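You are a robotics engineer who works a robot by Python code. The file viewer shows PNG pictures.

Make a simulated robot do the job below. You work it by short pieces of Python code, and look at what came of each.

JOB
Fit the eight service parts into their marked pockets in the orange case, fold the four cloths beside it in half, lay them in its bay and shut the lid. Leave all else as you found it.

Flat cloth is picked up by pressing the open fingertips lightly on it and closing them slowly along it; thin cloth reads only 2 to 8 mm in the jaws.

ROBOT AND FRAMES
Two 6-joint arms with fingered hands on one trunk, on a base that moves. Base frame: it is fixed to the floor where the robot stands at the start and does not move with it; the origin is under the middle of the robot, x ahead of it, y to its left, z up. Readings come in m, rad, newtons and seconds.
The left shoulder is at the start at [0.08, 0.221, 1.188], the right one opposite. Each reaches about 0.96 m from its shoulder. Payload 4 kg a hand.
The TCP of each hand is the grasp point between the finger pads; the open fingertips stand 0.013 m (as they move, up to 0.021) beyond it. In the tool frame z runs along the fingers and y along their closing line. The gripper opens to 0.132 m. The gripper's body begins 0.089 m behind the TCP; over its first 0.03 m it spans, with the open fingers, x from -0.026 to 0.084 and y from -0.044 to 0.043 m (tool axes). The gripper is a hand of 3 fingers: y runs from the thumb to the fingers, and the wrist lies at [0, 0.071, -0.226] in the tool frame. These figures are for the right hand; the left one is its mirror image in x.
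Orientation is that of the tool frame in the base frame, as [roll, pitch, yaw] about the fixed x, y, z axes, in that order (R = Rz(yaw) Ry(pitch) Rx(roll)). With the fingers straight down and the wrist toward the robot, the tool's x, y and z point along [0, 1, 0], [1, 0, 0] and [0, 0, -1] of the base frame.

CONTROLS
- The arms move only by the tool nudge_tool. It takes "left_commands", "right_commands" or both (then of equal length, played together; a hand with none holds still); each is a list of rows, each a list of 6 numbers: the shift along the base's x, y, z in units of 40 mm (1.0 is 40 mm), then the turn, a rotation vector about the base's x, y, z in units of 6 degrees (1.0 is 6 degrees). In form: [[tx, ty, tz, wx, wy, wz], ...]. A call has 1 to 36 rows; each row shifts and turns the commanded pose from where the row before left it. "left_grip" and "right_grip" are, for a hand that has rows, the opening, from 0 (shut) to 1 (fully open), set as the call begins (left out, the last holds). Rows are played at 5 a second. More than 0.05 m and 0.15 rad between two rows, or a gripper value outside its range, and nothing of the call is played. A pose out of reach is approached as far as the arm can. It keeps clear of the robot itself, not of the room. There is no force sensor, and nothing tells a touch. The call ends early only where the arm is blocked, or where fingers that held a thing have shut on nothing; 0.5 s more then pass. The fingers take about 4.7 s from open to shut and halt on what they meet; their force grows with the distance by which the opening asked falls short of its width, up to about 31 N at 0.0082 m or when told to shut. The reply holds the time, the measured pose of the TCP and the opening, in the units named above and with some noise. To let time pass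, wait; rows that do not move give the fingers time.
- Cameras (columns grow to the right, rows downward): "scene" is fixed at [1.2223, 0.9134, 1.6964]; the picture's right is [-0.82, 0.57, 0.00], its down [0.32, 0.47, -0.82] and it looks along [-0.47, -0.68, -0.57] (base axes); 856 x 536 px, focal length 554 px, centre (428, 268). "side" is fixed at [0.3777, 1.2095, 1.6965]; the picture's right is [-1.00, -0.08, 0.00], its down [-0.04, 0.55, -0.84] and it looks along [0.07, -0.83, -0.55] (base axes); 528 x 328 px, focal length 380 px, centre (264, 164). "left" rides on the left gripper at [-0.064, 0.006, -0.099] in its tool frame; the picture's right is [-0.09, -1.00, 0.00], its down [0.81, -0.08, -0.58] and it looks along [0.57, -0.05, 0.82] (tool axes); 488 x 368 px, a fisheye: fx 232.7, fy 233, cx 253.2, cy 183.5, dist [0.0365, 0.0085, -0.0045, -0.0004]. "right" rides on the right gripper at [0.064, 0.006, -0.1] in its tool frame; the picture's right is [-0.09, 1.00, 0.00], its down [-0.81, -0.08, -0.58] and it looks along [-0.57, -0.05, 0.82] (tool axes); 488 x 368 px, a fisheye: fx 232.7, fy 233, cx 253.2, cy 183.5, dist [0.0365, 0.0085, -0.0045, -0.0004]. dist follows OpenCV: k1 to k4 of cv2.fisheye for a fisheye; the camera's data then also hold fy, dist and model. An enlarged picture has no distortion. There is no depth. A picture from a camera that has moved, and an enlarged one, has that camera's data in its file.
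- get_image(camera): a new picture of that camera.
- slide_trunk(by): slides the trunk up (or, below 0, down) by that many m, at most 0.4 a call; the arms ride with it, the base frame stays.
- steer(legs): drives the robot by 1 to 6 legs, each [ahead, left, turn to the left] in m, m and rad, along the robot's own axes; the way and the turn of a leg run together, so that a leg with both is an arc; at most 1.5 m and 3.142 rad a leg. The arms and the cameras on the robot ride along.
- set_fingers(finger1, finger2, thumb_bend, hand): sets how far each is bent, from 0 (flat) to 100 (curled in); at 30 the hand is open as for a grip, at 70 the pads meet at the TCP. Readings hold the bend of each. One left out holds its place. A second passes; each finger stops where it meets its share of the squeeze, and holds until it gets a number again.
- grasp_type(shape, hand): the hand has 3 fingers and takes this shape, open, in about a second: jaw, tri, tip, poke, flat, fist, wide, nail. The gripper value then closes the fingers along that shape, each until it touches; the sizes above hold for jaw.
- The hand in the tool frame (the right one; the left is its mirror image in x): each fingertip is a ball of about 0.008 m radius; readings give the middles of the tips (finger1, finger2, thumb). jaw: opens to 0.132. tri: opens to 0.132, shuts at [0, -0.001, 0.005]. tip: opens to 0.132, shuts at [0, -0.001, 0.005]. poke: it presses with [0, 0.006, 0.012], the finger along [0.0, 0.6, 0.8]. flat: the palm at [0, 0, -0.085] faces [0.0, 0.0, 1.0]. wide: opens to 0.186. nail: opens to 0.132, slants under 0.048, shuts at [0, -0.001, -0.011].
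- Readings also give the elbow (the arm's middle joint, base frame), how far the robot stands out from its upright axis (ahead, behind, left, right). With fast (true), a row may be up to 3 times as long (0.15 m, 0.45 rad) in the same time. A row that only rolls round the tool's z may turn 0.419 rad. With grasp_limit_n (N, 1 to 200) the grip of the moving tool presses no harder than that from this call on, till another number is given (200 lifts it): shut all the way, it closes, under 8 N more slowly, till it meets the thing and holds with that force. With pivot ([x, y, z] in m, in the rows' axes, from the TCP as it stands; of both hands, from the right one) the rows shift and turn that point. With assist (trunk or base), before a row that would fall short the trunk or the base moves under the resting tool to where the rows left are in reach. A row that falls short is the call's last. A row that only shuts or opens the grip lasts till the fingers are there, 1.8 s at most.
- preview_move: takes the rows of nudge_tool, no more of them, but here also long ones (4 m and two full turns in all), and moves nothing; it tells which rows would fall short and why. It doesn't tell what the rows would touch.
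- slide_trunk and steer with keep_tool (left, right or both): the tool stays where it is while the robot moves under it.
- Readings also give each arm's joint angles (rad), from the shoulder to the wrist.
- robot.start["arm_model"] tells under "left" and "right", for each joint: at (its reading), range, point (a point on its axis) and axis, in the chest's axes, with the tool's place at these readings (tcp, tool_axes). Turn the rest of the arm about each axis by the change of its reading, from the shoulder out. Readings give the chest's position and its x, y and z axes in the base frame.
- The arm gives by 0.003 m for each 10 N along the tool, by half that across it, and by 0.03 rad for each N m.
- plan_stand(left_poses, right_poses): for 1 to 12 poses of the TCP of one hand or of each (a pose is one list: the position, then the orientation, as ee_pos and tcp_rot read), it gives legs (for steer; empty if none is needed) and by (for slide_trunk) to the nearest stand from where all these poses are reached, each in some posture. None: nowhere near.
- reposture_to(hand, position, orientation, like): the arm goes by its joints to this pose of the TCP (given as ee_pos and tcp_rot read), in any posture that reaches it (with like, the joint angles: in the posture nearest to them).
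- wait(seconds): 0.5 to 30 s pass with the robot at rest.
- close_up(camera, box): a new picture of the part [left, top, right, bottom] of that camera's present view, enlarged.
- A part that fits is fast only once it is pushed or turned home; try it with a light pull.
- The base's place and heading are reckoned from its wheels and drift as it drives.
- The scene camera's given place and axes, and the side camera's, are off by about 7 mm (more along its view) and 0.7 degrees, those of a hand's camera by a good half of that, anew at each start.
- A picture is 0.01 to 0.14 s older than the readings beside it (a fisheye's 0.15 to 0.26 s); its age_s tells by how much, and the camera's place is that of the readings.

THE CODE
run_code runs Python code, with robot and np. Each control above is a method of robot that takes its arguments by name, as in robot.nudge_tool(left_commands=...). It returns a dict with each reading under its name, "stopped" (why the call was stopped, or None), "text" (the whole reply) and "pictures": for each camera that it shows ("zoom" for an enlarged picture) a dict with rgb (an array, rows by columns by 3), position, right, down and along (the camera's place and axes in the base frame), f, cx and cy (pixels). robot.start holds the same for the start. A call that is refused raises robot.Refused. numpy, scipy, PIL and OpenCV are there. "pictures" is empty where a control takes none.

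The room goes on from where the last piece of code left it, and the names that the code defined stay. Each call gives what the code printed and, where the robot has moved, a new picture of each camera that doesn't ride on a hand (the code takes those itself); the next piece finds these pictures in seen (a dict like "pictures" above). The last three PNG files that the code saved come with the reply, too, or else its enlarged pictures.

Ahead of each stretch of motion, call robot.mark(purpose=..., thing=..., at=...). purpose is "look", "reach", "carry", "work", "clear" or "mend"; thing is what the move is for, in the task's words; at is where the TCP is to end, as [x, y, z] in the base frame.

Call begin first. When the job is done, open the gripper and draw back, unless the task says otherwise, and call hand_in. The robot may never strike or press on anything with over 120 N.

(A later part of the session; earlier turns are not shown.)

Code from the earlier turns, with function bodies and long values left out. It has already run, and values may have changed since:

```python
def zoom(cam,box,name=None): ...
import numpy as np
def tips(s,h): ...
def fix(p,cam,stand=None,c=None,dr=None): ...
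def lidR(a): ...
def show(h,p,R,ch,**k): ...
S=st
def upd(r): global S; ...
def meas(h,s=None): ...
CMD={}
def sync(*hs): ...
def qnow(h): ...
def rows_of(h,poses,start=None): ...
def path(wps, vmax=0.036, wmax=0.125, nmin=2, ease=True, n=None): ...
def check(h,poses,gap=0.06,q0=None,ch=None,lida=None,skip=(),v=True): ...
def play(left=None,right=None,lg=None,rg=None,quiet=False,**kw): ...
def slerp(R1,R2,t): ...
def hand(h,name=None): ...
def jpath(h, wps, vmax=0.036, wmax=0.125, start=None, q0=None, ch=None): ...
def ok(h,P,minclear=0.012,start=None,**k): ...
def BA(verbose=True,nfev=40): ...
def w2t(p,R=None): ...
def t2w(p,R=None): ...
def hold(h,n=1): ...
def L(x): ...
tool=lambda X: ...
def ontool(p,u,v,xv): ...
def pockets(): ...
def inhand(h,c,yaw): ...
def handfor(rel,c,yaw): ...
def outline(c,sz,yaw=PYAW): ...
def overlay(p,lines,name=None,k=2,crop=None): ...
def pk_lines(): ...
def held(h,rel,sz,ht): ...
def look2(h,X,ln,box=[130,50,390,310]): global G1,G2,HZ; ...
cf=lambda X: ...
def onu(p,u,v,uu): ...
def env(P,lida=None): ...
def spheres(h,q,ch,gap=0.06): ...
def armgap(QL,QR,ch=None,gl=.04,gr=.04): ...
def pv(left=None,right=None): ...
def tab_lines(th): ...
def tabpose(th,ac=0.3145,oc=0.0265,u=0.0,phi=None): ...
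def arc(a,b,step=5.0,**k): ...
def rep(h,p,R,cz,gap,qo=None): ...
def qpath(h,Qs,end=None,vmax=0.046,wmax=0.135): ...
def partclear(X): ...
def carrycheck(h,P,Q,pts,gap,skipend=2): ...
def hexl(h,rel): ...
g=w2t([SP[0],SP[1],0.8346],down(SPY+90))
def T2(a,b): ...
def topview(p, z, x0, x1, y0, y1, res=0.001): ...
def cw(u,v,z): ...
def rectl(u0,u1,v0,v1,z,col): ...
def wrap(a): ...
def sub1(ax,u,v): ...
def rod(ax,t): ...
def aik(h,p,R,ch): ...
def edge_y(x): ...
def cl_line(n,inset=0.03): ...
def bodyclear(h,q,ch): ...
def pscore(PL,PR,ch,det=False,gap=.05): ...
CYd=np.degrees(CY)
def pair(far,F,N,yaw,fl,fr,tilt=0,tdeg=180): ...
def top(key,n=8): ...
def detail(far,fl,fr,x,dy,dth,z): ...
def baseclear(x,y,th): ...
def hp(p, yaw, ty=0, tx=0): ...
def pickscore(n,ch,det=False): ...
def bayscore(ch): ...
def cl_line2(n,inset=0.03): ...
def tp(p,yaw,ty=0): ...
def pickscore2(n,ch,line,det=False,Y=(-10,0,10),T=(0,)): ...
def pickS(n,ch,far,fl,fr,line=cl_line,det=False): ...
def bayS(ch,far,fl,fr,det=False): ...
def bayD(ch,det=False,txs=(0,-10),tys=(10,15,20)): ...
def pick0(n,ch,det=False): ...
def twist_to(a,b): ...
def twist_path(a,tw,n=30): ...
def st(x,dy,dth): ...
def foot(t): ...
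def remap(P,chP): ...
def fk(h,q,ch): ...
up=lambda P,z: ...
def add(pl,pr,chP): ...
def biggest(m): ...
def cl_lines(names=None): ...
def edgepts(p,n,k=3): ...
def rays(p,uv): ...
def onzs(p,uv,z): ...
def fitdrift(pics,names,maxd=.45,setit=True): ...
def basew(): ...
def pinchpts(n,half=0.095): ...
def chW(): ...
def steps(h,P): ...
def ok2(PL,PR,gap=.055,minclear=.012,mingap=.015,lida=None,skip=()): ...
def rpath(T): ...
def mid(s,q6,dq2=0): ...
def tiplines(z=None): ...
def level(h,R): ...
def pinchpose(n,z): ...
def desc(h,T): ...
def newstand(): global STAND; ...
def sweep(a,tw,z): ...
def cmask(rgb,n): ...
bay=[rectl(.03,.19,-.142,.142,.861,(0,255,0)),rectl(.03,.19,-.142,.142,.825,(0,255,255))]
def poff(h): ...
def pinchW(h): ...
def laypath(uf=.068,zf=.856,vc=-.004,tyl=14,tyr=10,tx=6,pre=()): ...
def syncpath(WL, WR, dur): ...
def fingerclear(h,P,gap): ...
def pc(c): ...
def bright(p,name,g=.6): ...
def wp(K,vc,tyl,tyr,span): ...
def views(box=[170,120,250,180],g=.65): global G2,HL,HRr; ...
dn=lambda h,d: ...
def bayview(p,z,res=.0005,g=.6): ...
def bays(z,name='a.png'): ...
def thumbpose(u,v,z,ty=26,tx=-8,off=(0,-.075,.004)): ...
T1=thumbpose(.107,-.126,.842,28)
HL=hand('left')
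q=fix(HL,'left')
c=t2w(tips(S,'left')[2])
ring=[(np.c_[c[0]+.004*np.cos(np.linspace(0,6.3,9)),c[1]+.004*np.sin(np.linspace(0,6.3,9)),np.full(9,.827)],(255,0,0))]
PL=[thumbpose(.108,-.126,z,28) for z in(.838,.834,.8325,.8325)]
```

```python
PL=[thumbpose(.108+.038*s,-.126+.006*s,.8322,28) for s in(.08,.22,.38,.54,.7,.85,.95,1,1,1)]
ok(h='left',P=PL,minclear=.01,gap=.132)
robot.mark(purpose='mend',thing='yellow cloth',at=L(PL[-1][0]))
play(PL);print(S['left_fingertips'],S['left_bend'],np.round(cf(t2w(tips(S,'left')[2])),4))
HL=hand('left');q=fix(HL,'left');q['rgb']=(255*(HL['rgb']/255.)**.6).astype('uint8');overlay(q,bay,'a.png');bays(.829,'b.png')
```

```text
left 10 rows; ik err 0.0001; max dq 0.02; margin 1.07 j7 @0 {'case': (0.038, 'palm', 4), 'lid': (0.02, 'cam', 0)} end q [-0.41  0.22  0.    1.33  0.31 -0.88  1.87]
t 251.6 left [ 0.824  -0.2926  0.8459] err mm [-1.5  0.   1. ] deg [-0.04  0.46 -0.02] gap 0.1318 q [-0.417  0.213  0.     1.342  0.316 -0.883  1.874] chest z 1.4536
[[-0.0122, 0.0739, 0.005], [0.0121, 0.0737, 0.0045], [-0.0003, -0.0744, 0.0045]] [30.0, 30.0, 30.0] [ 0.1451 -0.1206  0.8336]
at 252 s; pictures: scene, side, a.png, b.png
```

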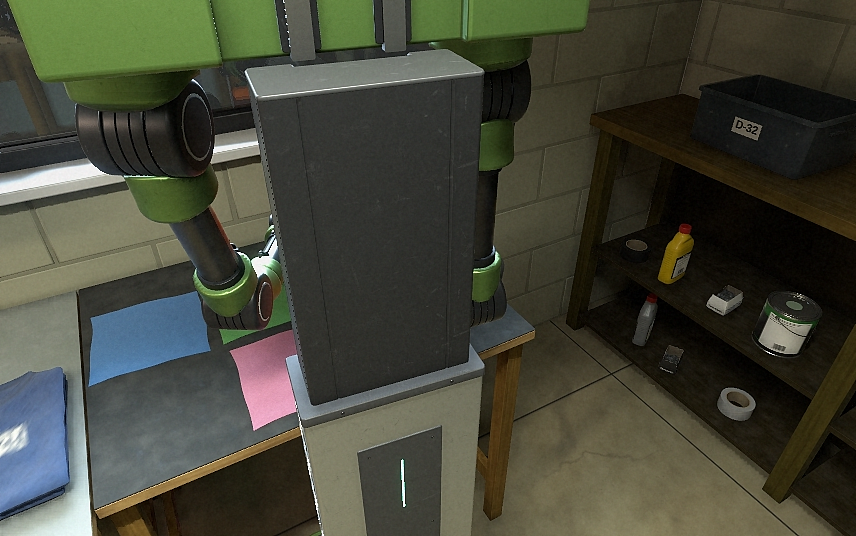

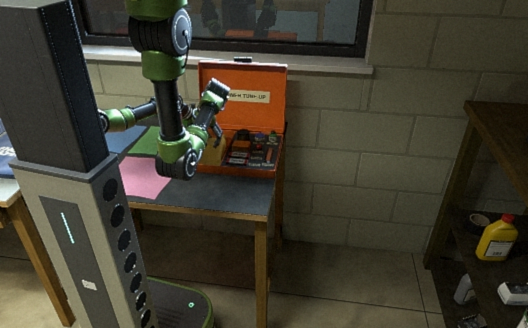

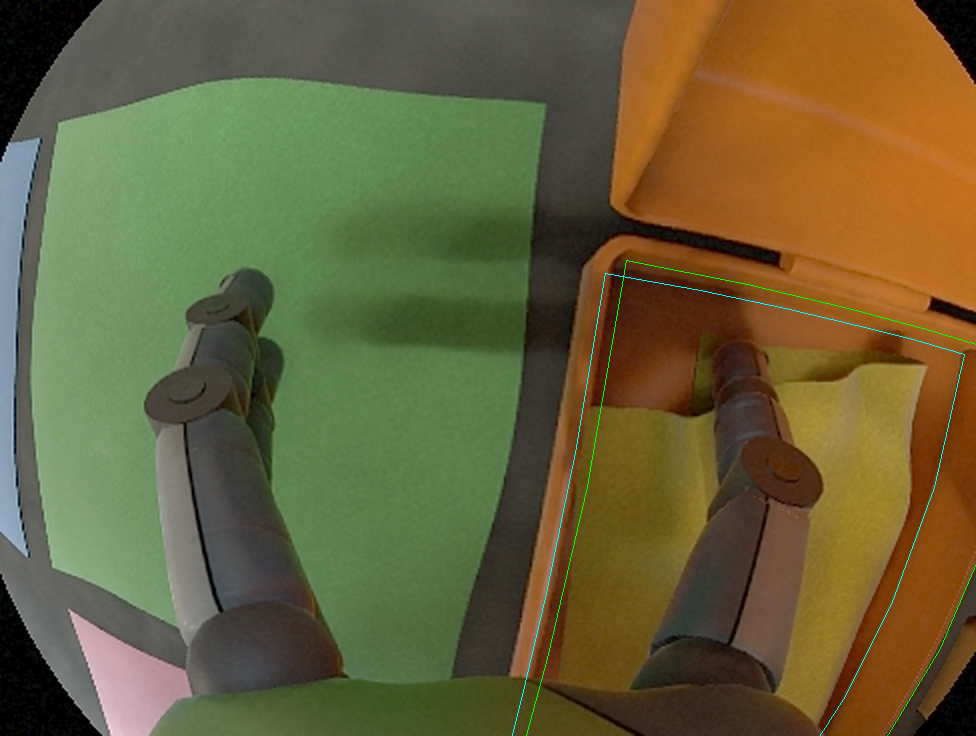

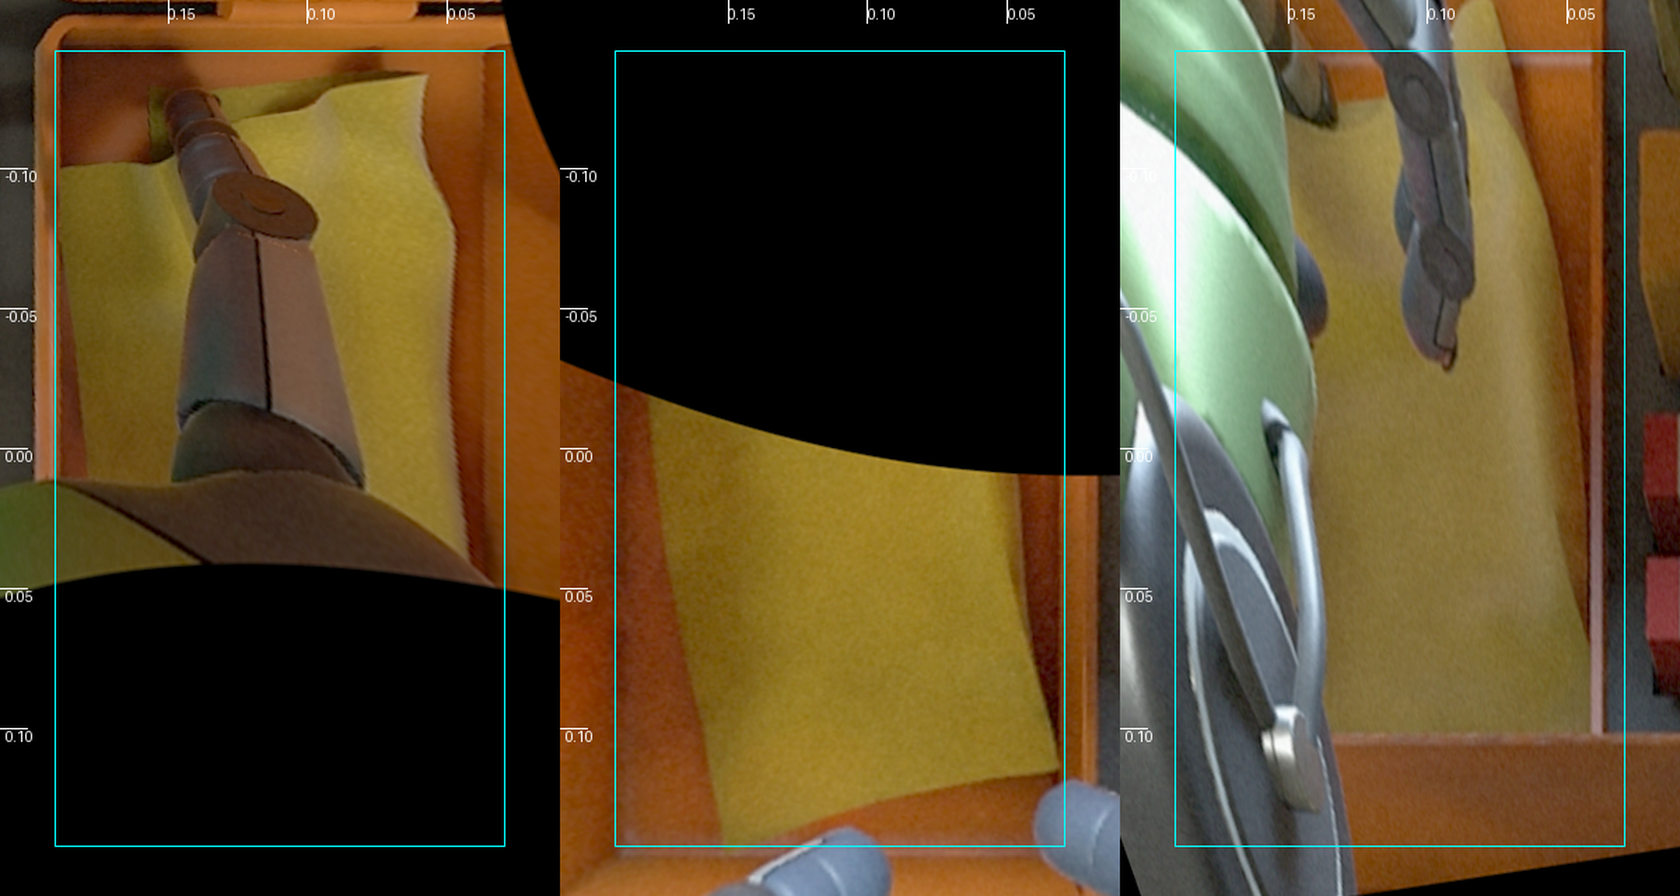

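```python
PL=[thumbpose(.146+.022*s,-.120+.008*s,.8322,28,-8-8*s) for s in(.12,.35,.6,.82,.95,1,1,1)]
ok(h='left',P=PL,minclear=.01,gap=.132);fc=fingerclear('left',PL,.132);print(fc);assert fc[0]>.002
robot.mark(purpose='mend',thing='yellow cloth',at=L(PL[-1][0]))
play(PL);print(S['left_fingertips'],S['left_bend'],np.round(cf(t2w(tips(S,'left')[2])),4))
HL=hand('left');q=fix(HL,'left');q['rgb']=(255*(HL['rgb']/255.)**.6).astype('uint8');overlay(q,bay,'a.png');bays(.829,'b.png');bright(zoom('side',[185,125,235,170]),'c.png')
```

```text
left 8 rows; ik err 0.0000; max dq 0.05; margin 0.97 j7 @5 {'case': (0.039, 'palm', 0), 'lid': (0.03, 'cam', 0)} end q [-0.46  0.2   0.    1.38  0.11 -0.96  2.03]
(0.0095, 'outer', 5)
t 253.6 left [ 0.8446 -0.2817  0.8551] err mm [-1.2 -0.1  1.3] deg [ 0.02  0.39 -0.21] gap 0.132 q [-0.457  0.197  0.     1.4    0.12  -0.969  2.028] chest z 1.4536
[[-0.0122, 0.0739, 0.005], [0.0121, 0.0737, 0.0045], [0.0008, -0.0752, 0.0048]] [30.0, 30.0, 26.0] [ 0.1666 -0.1116  0.8328]
at 254 s; pictures: scene, side, a.png, b.png, c.png
```

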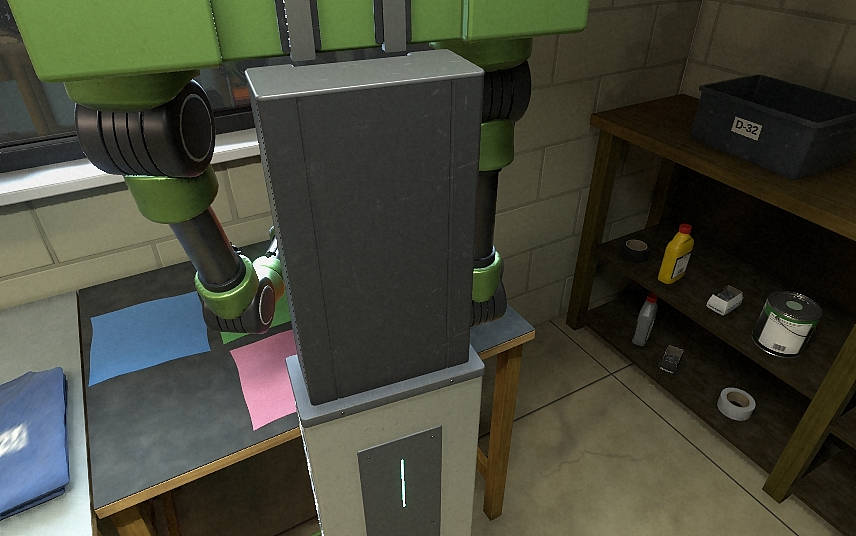

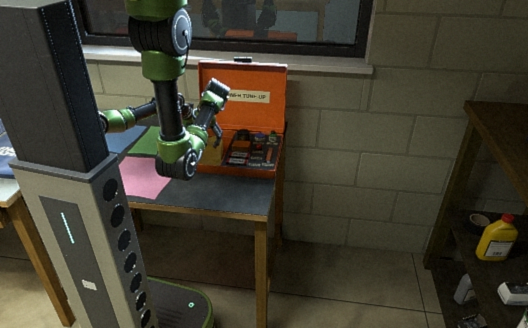

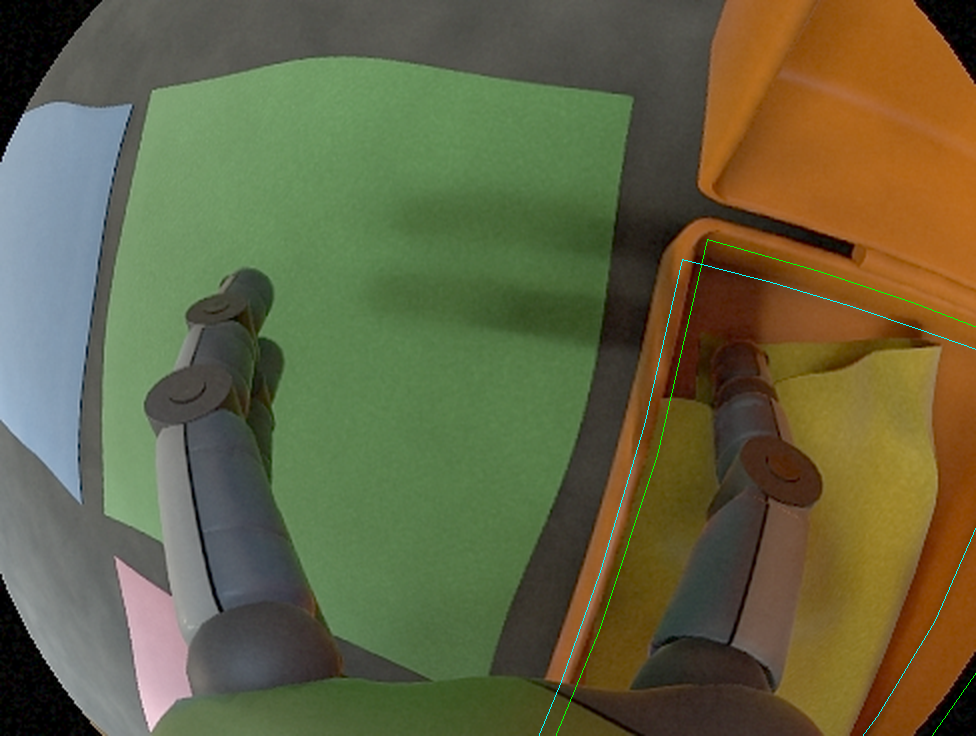

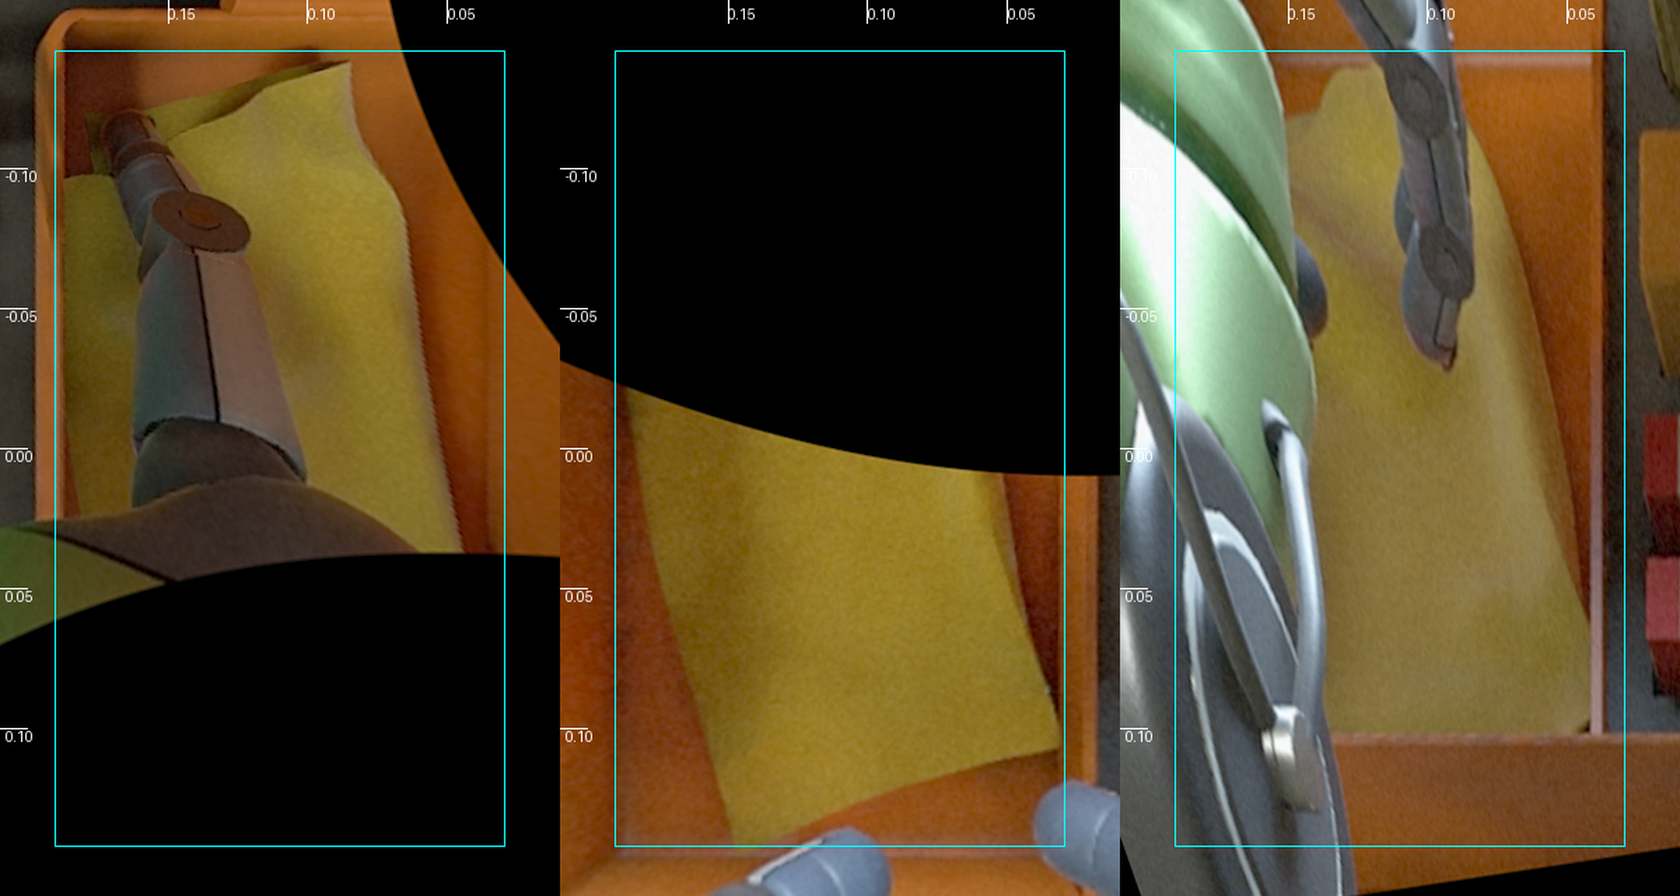

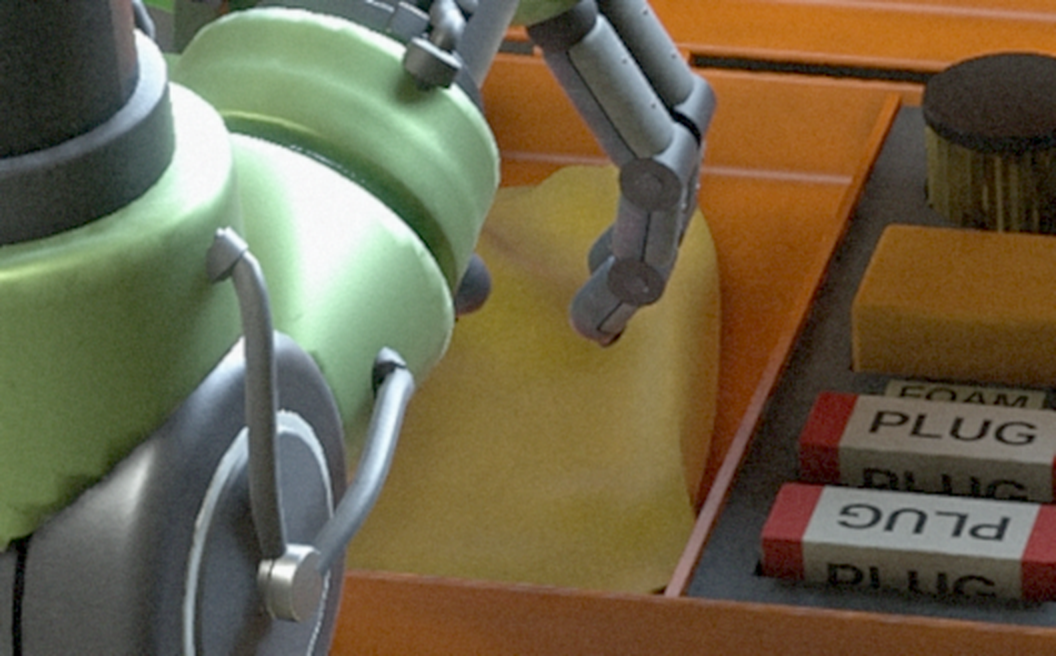

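```python
GR=.014
def fingpose(u,v,z,ty,tx,yaw=0):
    X,R=hp(cw(u,v,z),CYd+180+yaw,ty,tx);return w2t(X-R@np.array([-.012,GR/2+.008,.005]),R)
for ty,tx in((12,-15),(12,-22),(8,-15),(18,-20)):
    P=[fingpose(.123,-.100,.8345,ty,tx),fingpose(.10,-.101,.8345,ty,tx*.6),fingpose(.076,-.102,.8345,ty,0)]
    Q=check('right',P,gap=GR);print(ty,tx,fingerclear('right',P,GR),armgap([qnow('left')],Q,None,.132,GR),[np.round(cf(t2w(P[-1][0]+P[-1][1]@t)),4) for t in([.012,.015,.005],[0,-.016,.004])])
```

```text
right 3 rows; ik err 0.0000; max dq 1.09; margin 0.55 j6 @0 {'case': (0.047, 'palm', 2), 'lid': (0.02, 'fing', 2)} end q [-0.06  0.4   0.    1.11  0.72 -1.42  1.33]
12 -15 (0.0086, 'back', 2) (-0.003, 'fing', 'fing', 0) [array([ 0.076 , -0.1255,  0.8395]), array([ 0.107 , -0.1135,  0.838 ])]
right 3 rows; ik err 0.0001; max dq 1.20; margin 0.50 j6 @0 {'case': (0.044, 'palm', 0), 'lid': (0.02, 'fing', 2)} end q [-0.06  0.4   0.    1.11  0.72 -1.42  1.33]
12 -22 (0.0085, 'back', 2) (0.003, 'fing', 'fing', 0) [array([ 0.076 , -0.1255,  0.8395]), array([ 0.107 , -0.1135,  0.838 ])]
right 3 rows; ik err 0.0000; max dq 1.17; margin 0.53 j6 @0 {'case': (0.047, 'palm', 0), 'lid': (0.019, 'fing', 2)} end q [-0.06  0.45  0.    1.03  0.71 -1.45  1.36]
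8 -15 (0.0083, 'back', 2) (-0.002, 'fing', 'fing', 0) [array([ 0.076 , -0.1258,  0.8378]), array([ 0.107 , -0.1137,  0.8372])]
right 3 rows; ik err 0.0000; max dq 1.07; margin 0.54 j6 @0 {'case': (0.043, 'palm', 0), 'lid': (0.022, 'fing', 2)} end q [-0.05  0.32  0.    1.2   0.74 -1.36  1.27]
18 -20 (0.0092, 'back', 2) (-0.002, 'fing', 'fing', 0) [array([ 0.076 , -0.1248,  0.8419]), array([ 0.107 , -0.1131,  0.8392])]
at 254 s; pictures: none, as the robot has not moved
```

```python
T0=fingpose(.112,-.094,.838,14,-20)
PR=path([CMD['right'],fingpose(.085,-.02,.905,12,-10),fingpose(.108,-.088,.865,14,-20),T0],vmax=.03)+[T0]*2
ok(h='right',P=PR,minclear=.01,gap=GR);g=armgap([qnow('left')],check('right',PR,gap=GR,v=False),None,.132,GR);fc=fingerclear('right',PR,GR);print(fc,g);assert g[0]>.008 and fc[0]>.004
robot.mark(purpose='mend',thing='yellow cloth',at=L(T0[0]))
play(None,PR,rg=GR/.132);print(S['right_fingertips'],[np.round(cf(t2w(t)),4) for t in tips(S,'right')])
views([185,125,235,170],.6)
```

```text
right 13 rows; ik err 0.0000; max dq 0.17; margin 0.16 j6 @0 {'case': (0.048, 'palm', 12), 'lid': (0.027, 'fing', 9)} end q [ 0.02  0.41  0.    1.    1.07 -1.52  1.14]
(0.0167, 'back', 10) (0.006, 'fing', 'fing', 9)
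Traceback (most recent call last):
  File "code136", line 3, in <module>
    ok(h='right',P=PR,minclear=.01,gap=GR);g=armgap([qnow('left')],check('right',PR,gap=GR,v=False),None,.132,GR);fc=fingerclear('right',PR,GR);print(fc,g);assert g[0]>.008 and fc[0]>.004
                                                                                                                                                                   ^^^^^^^^^^^^^^^^^^^^^^^^
AssertionError
at 254 s; pictures: scene, side
```

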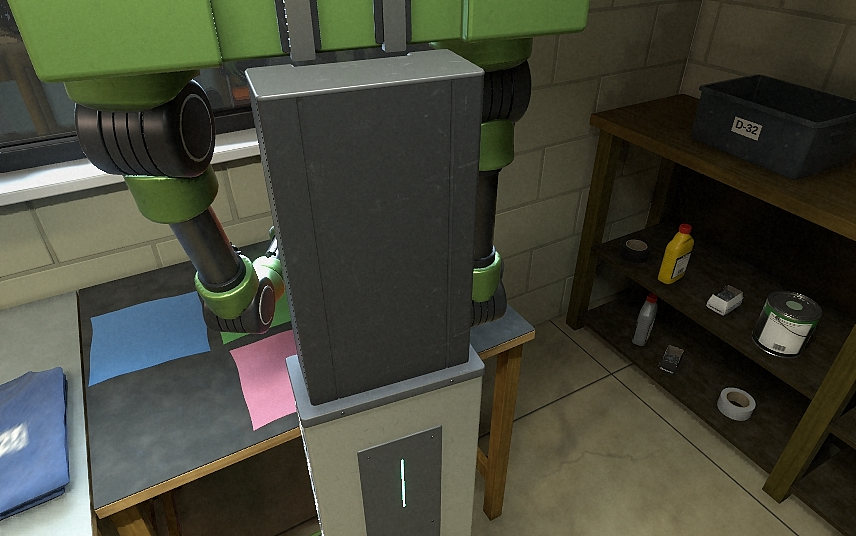

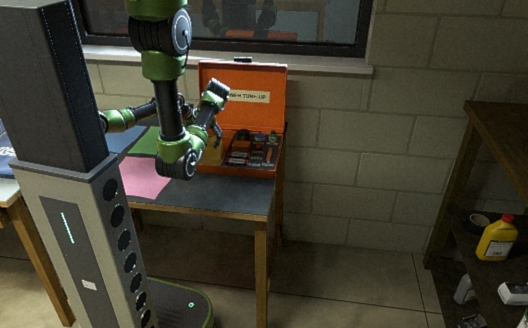

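```python
T0=fingpose(.110,-.094,.838,14,-20)
PR=path([CMD['right'],fingpose(.078,-.02,.905,12,-10),fingpose(.098,-.088,.862,14,-20),T0],vmax=.03)+[T0]*2
ok(h='right',P=PR,minclear=.01,gap=GR);g=armgap([qnow('left')],check('right',PR,gap=GR,v=False),None,.132,GR);fc=fingerclear('right',PR,GR);print(fc,g);assert g[0]>=.008 and fc[0]>.004
robot.mark(purpose='mend',thing='yellow cloth',at=L(T0[0]))
play(None,PR,rg=GR/.132);print(S['right_fingertips'],[np.round(cf(t2w(t)),4) for t in tips(S,'right')])
views([185,125,235,170],.6)
```

```text
right 13 rows; ik err 0.0000; max dq 0.17; margin 0.16 j6 @0 {'case': (0.048, 'palm', 12), 'lid': (0.027, 'fing', 9)} end q [ 0.02  0.41  0.    1.    1.07 -1.52  1.13]
(0.0167, 'back', 10) (0.008, 'fing', 'fing', 10)
t 257.5 right [ 0.7286 -0.2745  0.8503] err mm [-0.8 -0.2 -0.1] deg [ 0.13 -0.1  -0.  ] gap 0.0145 q [ 0.026  0.4    0.     1.021  1.066 -1.525  1.143] chest z 1.4536
[[0.0116, 0.0149, 0.0052], [-0.0116, 0.0153, 0.0061], [-0.0004, -0.0153, 0.0041]] [array([ 0.1094, -0.1172,  0.8434]), array([ 0.1093, -0.0949,  0.8369]), array([ 0.1374, -0.1029,  0.8516])]
at 258 s; pictures: scene, side, a.png, b.png, c.png
```

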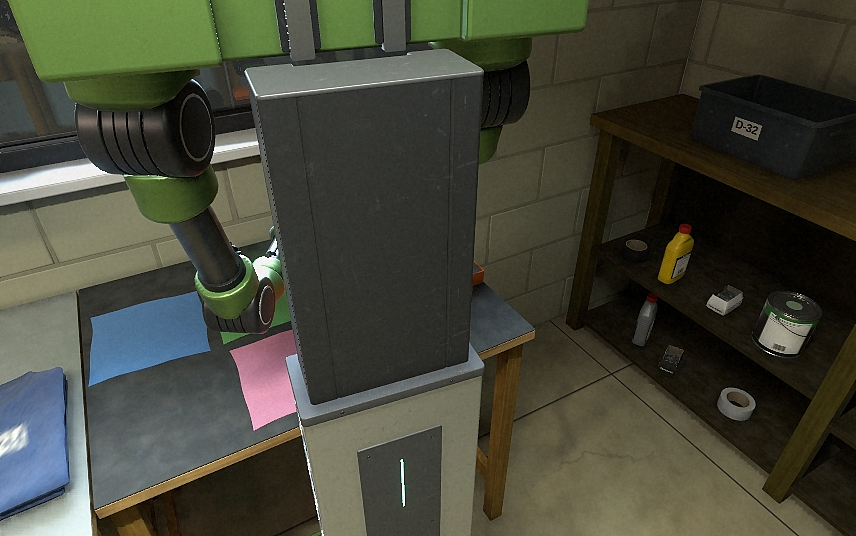

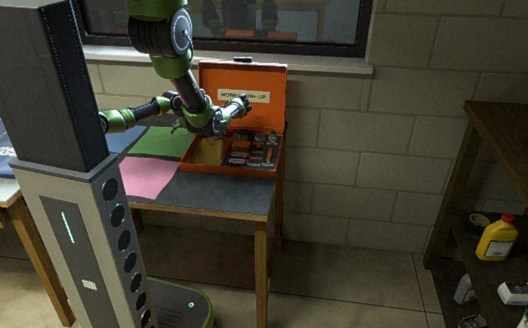

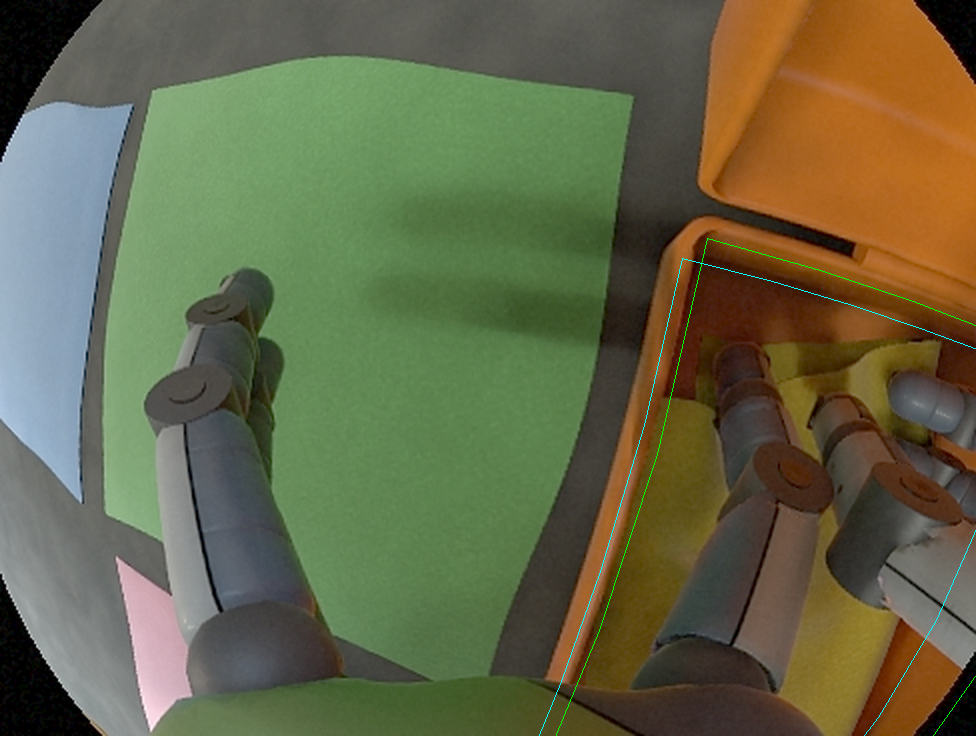

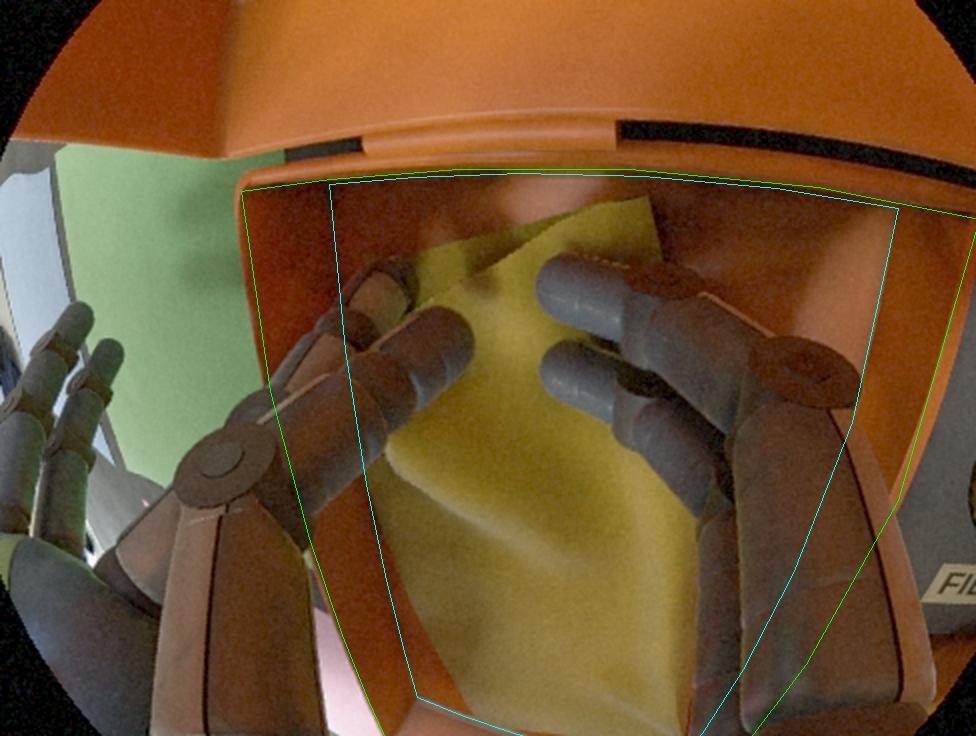

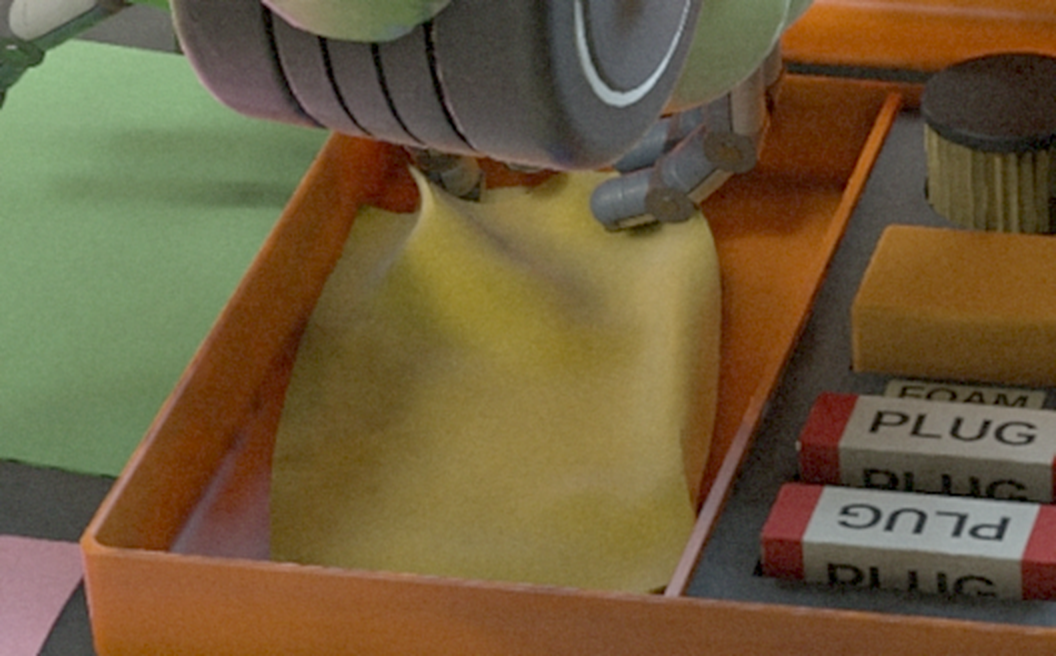

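```python
robot.mark(purpose='mend',thing='yellow cloth',at=L(fingpose(.07,-.098,.8335,14,2)[0]))
play(None,[fingpose(.110,-.094,z,14,-20) for z in(.835,.8333,.8333)]);print([np.round(cf(t2w(t)),4) for t in tips(S,'right')])
PR=[fingpose(.110-.026*s,-.094-.003*s,.8333,14,-20+12*s) for s in(.1,.28,.48,.68,.86,1,1,1)]
ok(h='right',P=PR,minclear=.01,gap=GR);fc=fingerclear('right',PR,GR);print(fc);assert fc[0]>.003
play(None,PR);print([np.round(cf(t2w(t)),4) for t in tips(S,'right')],np.round(cf(t2w(tips(S,'left')[2])),4))
views([185,125,235,170],.6)
```

```text
t 258.3 right [ 0.7288 -0.2742  0.846 ] err mm [-0.6  0.1  0.3] deg [ 0.13 -0.1  -0.  ] gap 0.0145 q [ 0.026  0.403  0.     1.002  1.066 -1.518  1.129] chest z 1.4536
[array([ 0.1096, -0.1169,  0.8391]), array([ 0.1097, -0.0938,  0.8341]), array([ 0.1375, -0.1025,  0.8473])]
right 8 rows; ik err 0.0001; max dq 0.04; margin 0.50 j6 @0 {'case': (0.044, 'palm', 0), 'lid': (0.026, 'fing', 7)} end q [-0.01  0.37  0.    1.11  0.87 -1.45  1.23]
(0.0108, 'divider', 7)
t 260.0 right [ 0.705  -0.2756  0.8431] err mm [0.  0.2 0.1] deg [-0.1  -0.05 -0.07] gap 0.015 q [-0.009  0.363  0.     1.127  0.869 -1.456  1.236] chest z 1.4536
[array([ 0.0841, -0.1197,  0.8389]), array([ 0.0852, -0.0977,  0.8333]), array([ 0.1139, -0.1068,  0.8411])] [ 0.1669 -0.1122  0.8339]
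at 260 s; pictures: scene, side, a.png, b.png, c.png
```

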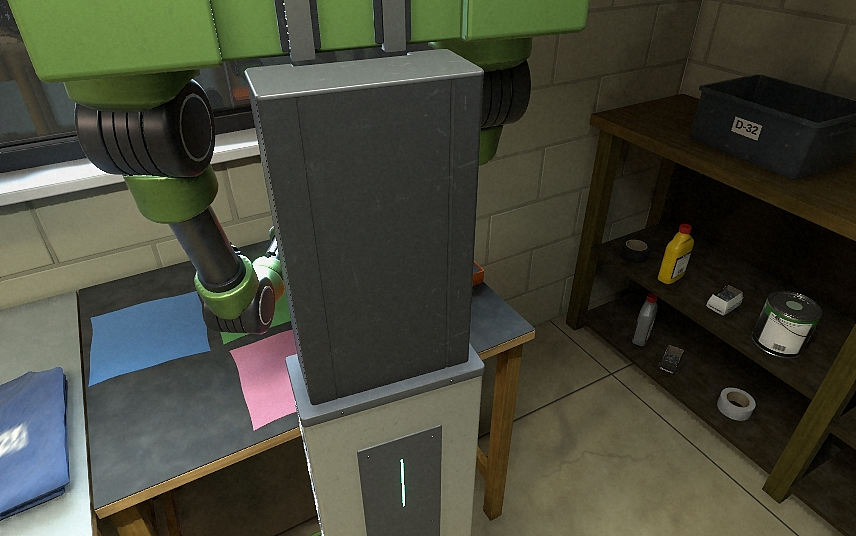

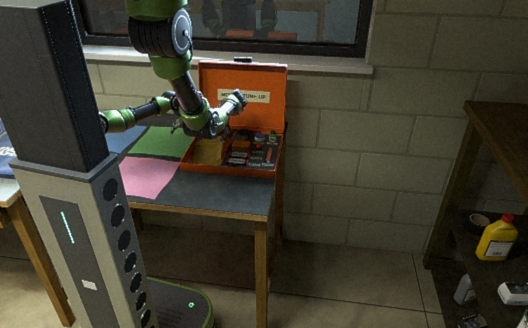

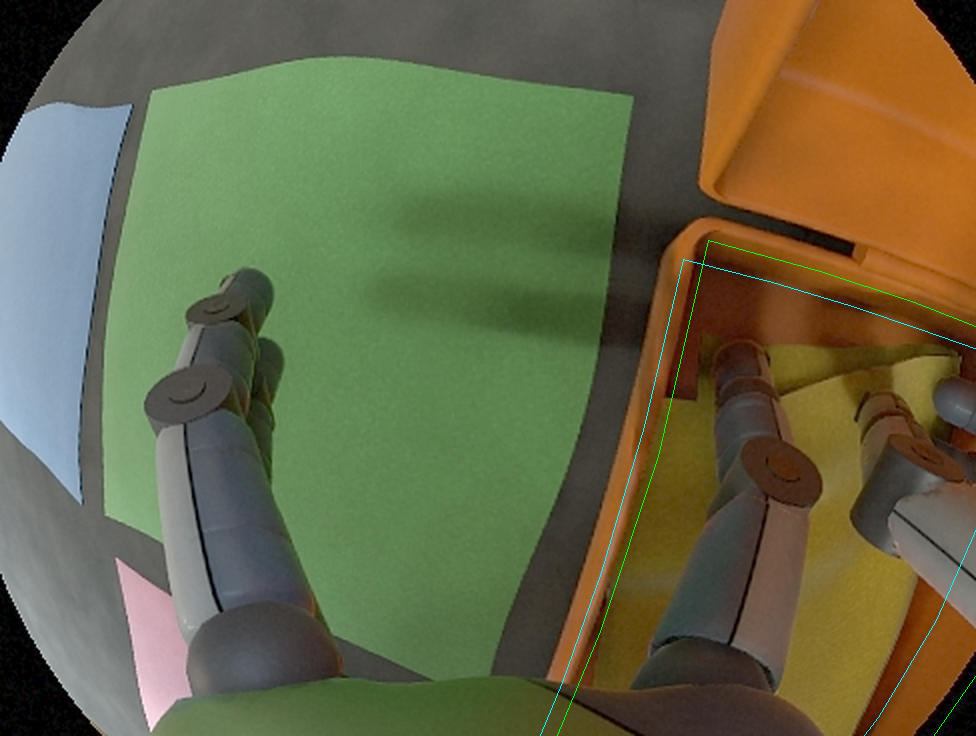

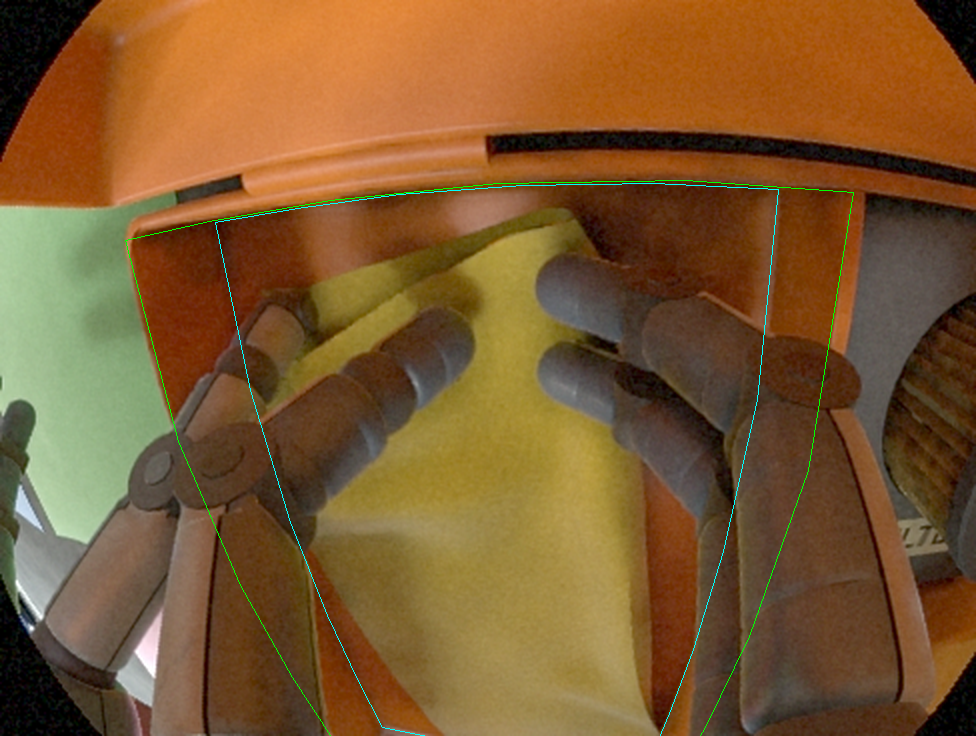

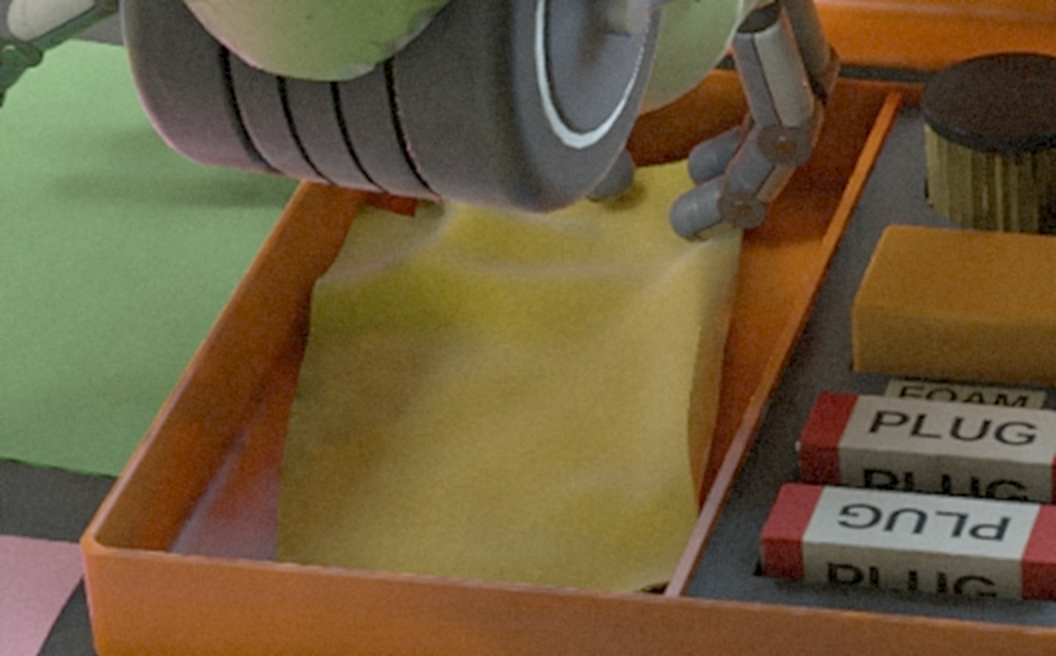

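```python
ss=(.12,.32,.55,.78,.94,1,1,1)
PR=[fingpose(.084-.021*s,-.097-.002*s,.8330,14,-8+12*s) for s in ss]
PL=[thumbpose(.168-.010*s,-.112-.004*s,.8324,28,-16+3*s) for s in ss]
pv(PL,PR);QL=check('left',PL,gap=.132);QR=check('right',PR,gap=GR);g=armgap(QL,QR,None,.132,GR);fc=fingerclear('right',PR,GR);print(g,fc);assert fc[0]>.001 and g[0]>.008
robot.mark(purpose='mend',thing='yellow cloth',at=L(PR[-1][0]))
play(PL,PR);print([np.round(cf(t2w(t)),4) for t in tips(S,'right')],np.round(cf(t2w(tips(S,'left')[2])),4))
views([185,125,235,170],.6)
```

```text
left 8 rows; ik err 0.0001; max dq 0.02; margin 0.98 j7 @0 {'case': (0.043, 'palm', 7), 'lid': (0.035, 'cam', 5)} end q [-0.44  0.21  0.    1.36  0.18 -0.93  1.98]
right 8 rows; ik err 0.0000; max dq 0.05; margin 0.56 j6 @0 {'case': (0.044, 'palm', 7), 'lid': (0.024, 'fing', 7)} end q [-0.06  0.35  0.    1.17  0.66 -1.39  1.33]
(0.011, 'fing', 'fing', 2) (0.0064, 'divider', 5)
t 261.8 left [ 0.8359 -0.2863  0.8514] err mm [-0.6  0.3  0.7] deg [0.   0.27 0.2 ] gap 0.132 q [-0.445  0.206  0.     1.377  0.182 -0.934  1.986] chest z 1.4536
t 261.8 right [ 0.6855 -0.2767  0.8406] err mm [0.6 0.1 0.9] deg [-0.15  0.06 -0.15] gap 0.0147 q [-0.063  0.342  0.     1.199  0.656 -1.395  1.34 ] chest z 1.4536
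[array([ 0.0636, -0.1217,  0.8394]), array([ 0.0626, -0.0989,  0.8339]), array([ 0.0938, -0.1104,  0.8355])] [ 0.1563 -0.116   0.8328]
at 262 s; pictures: scene, side, a.png, b.png, c.png
```

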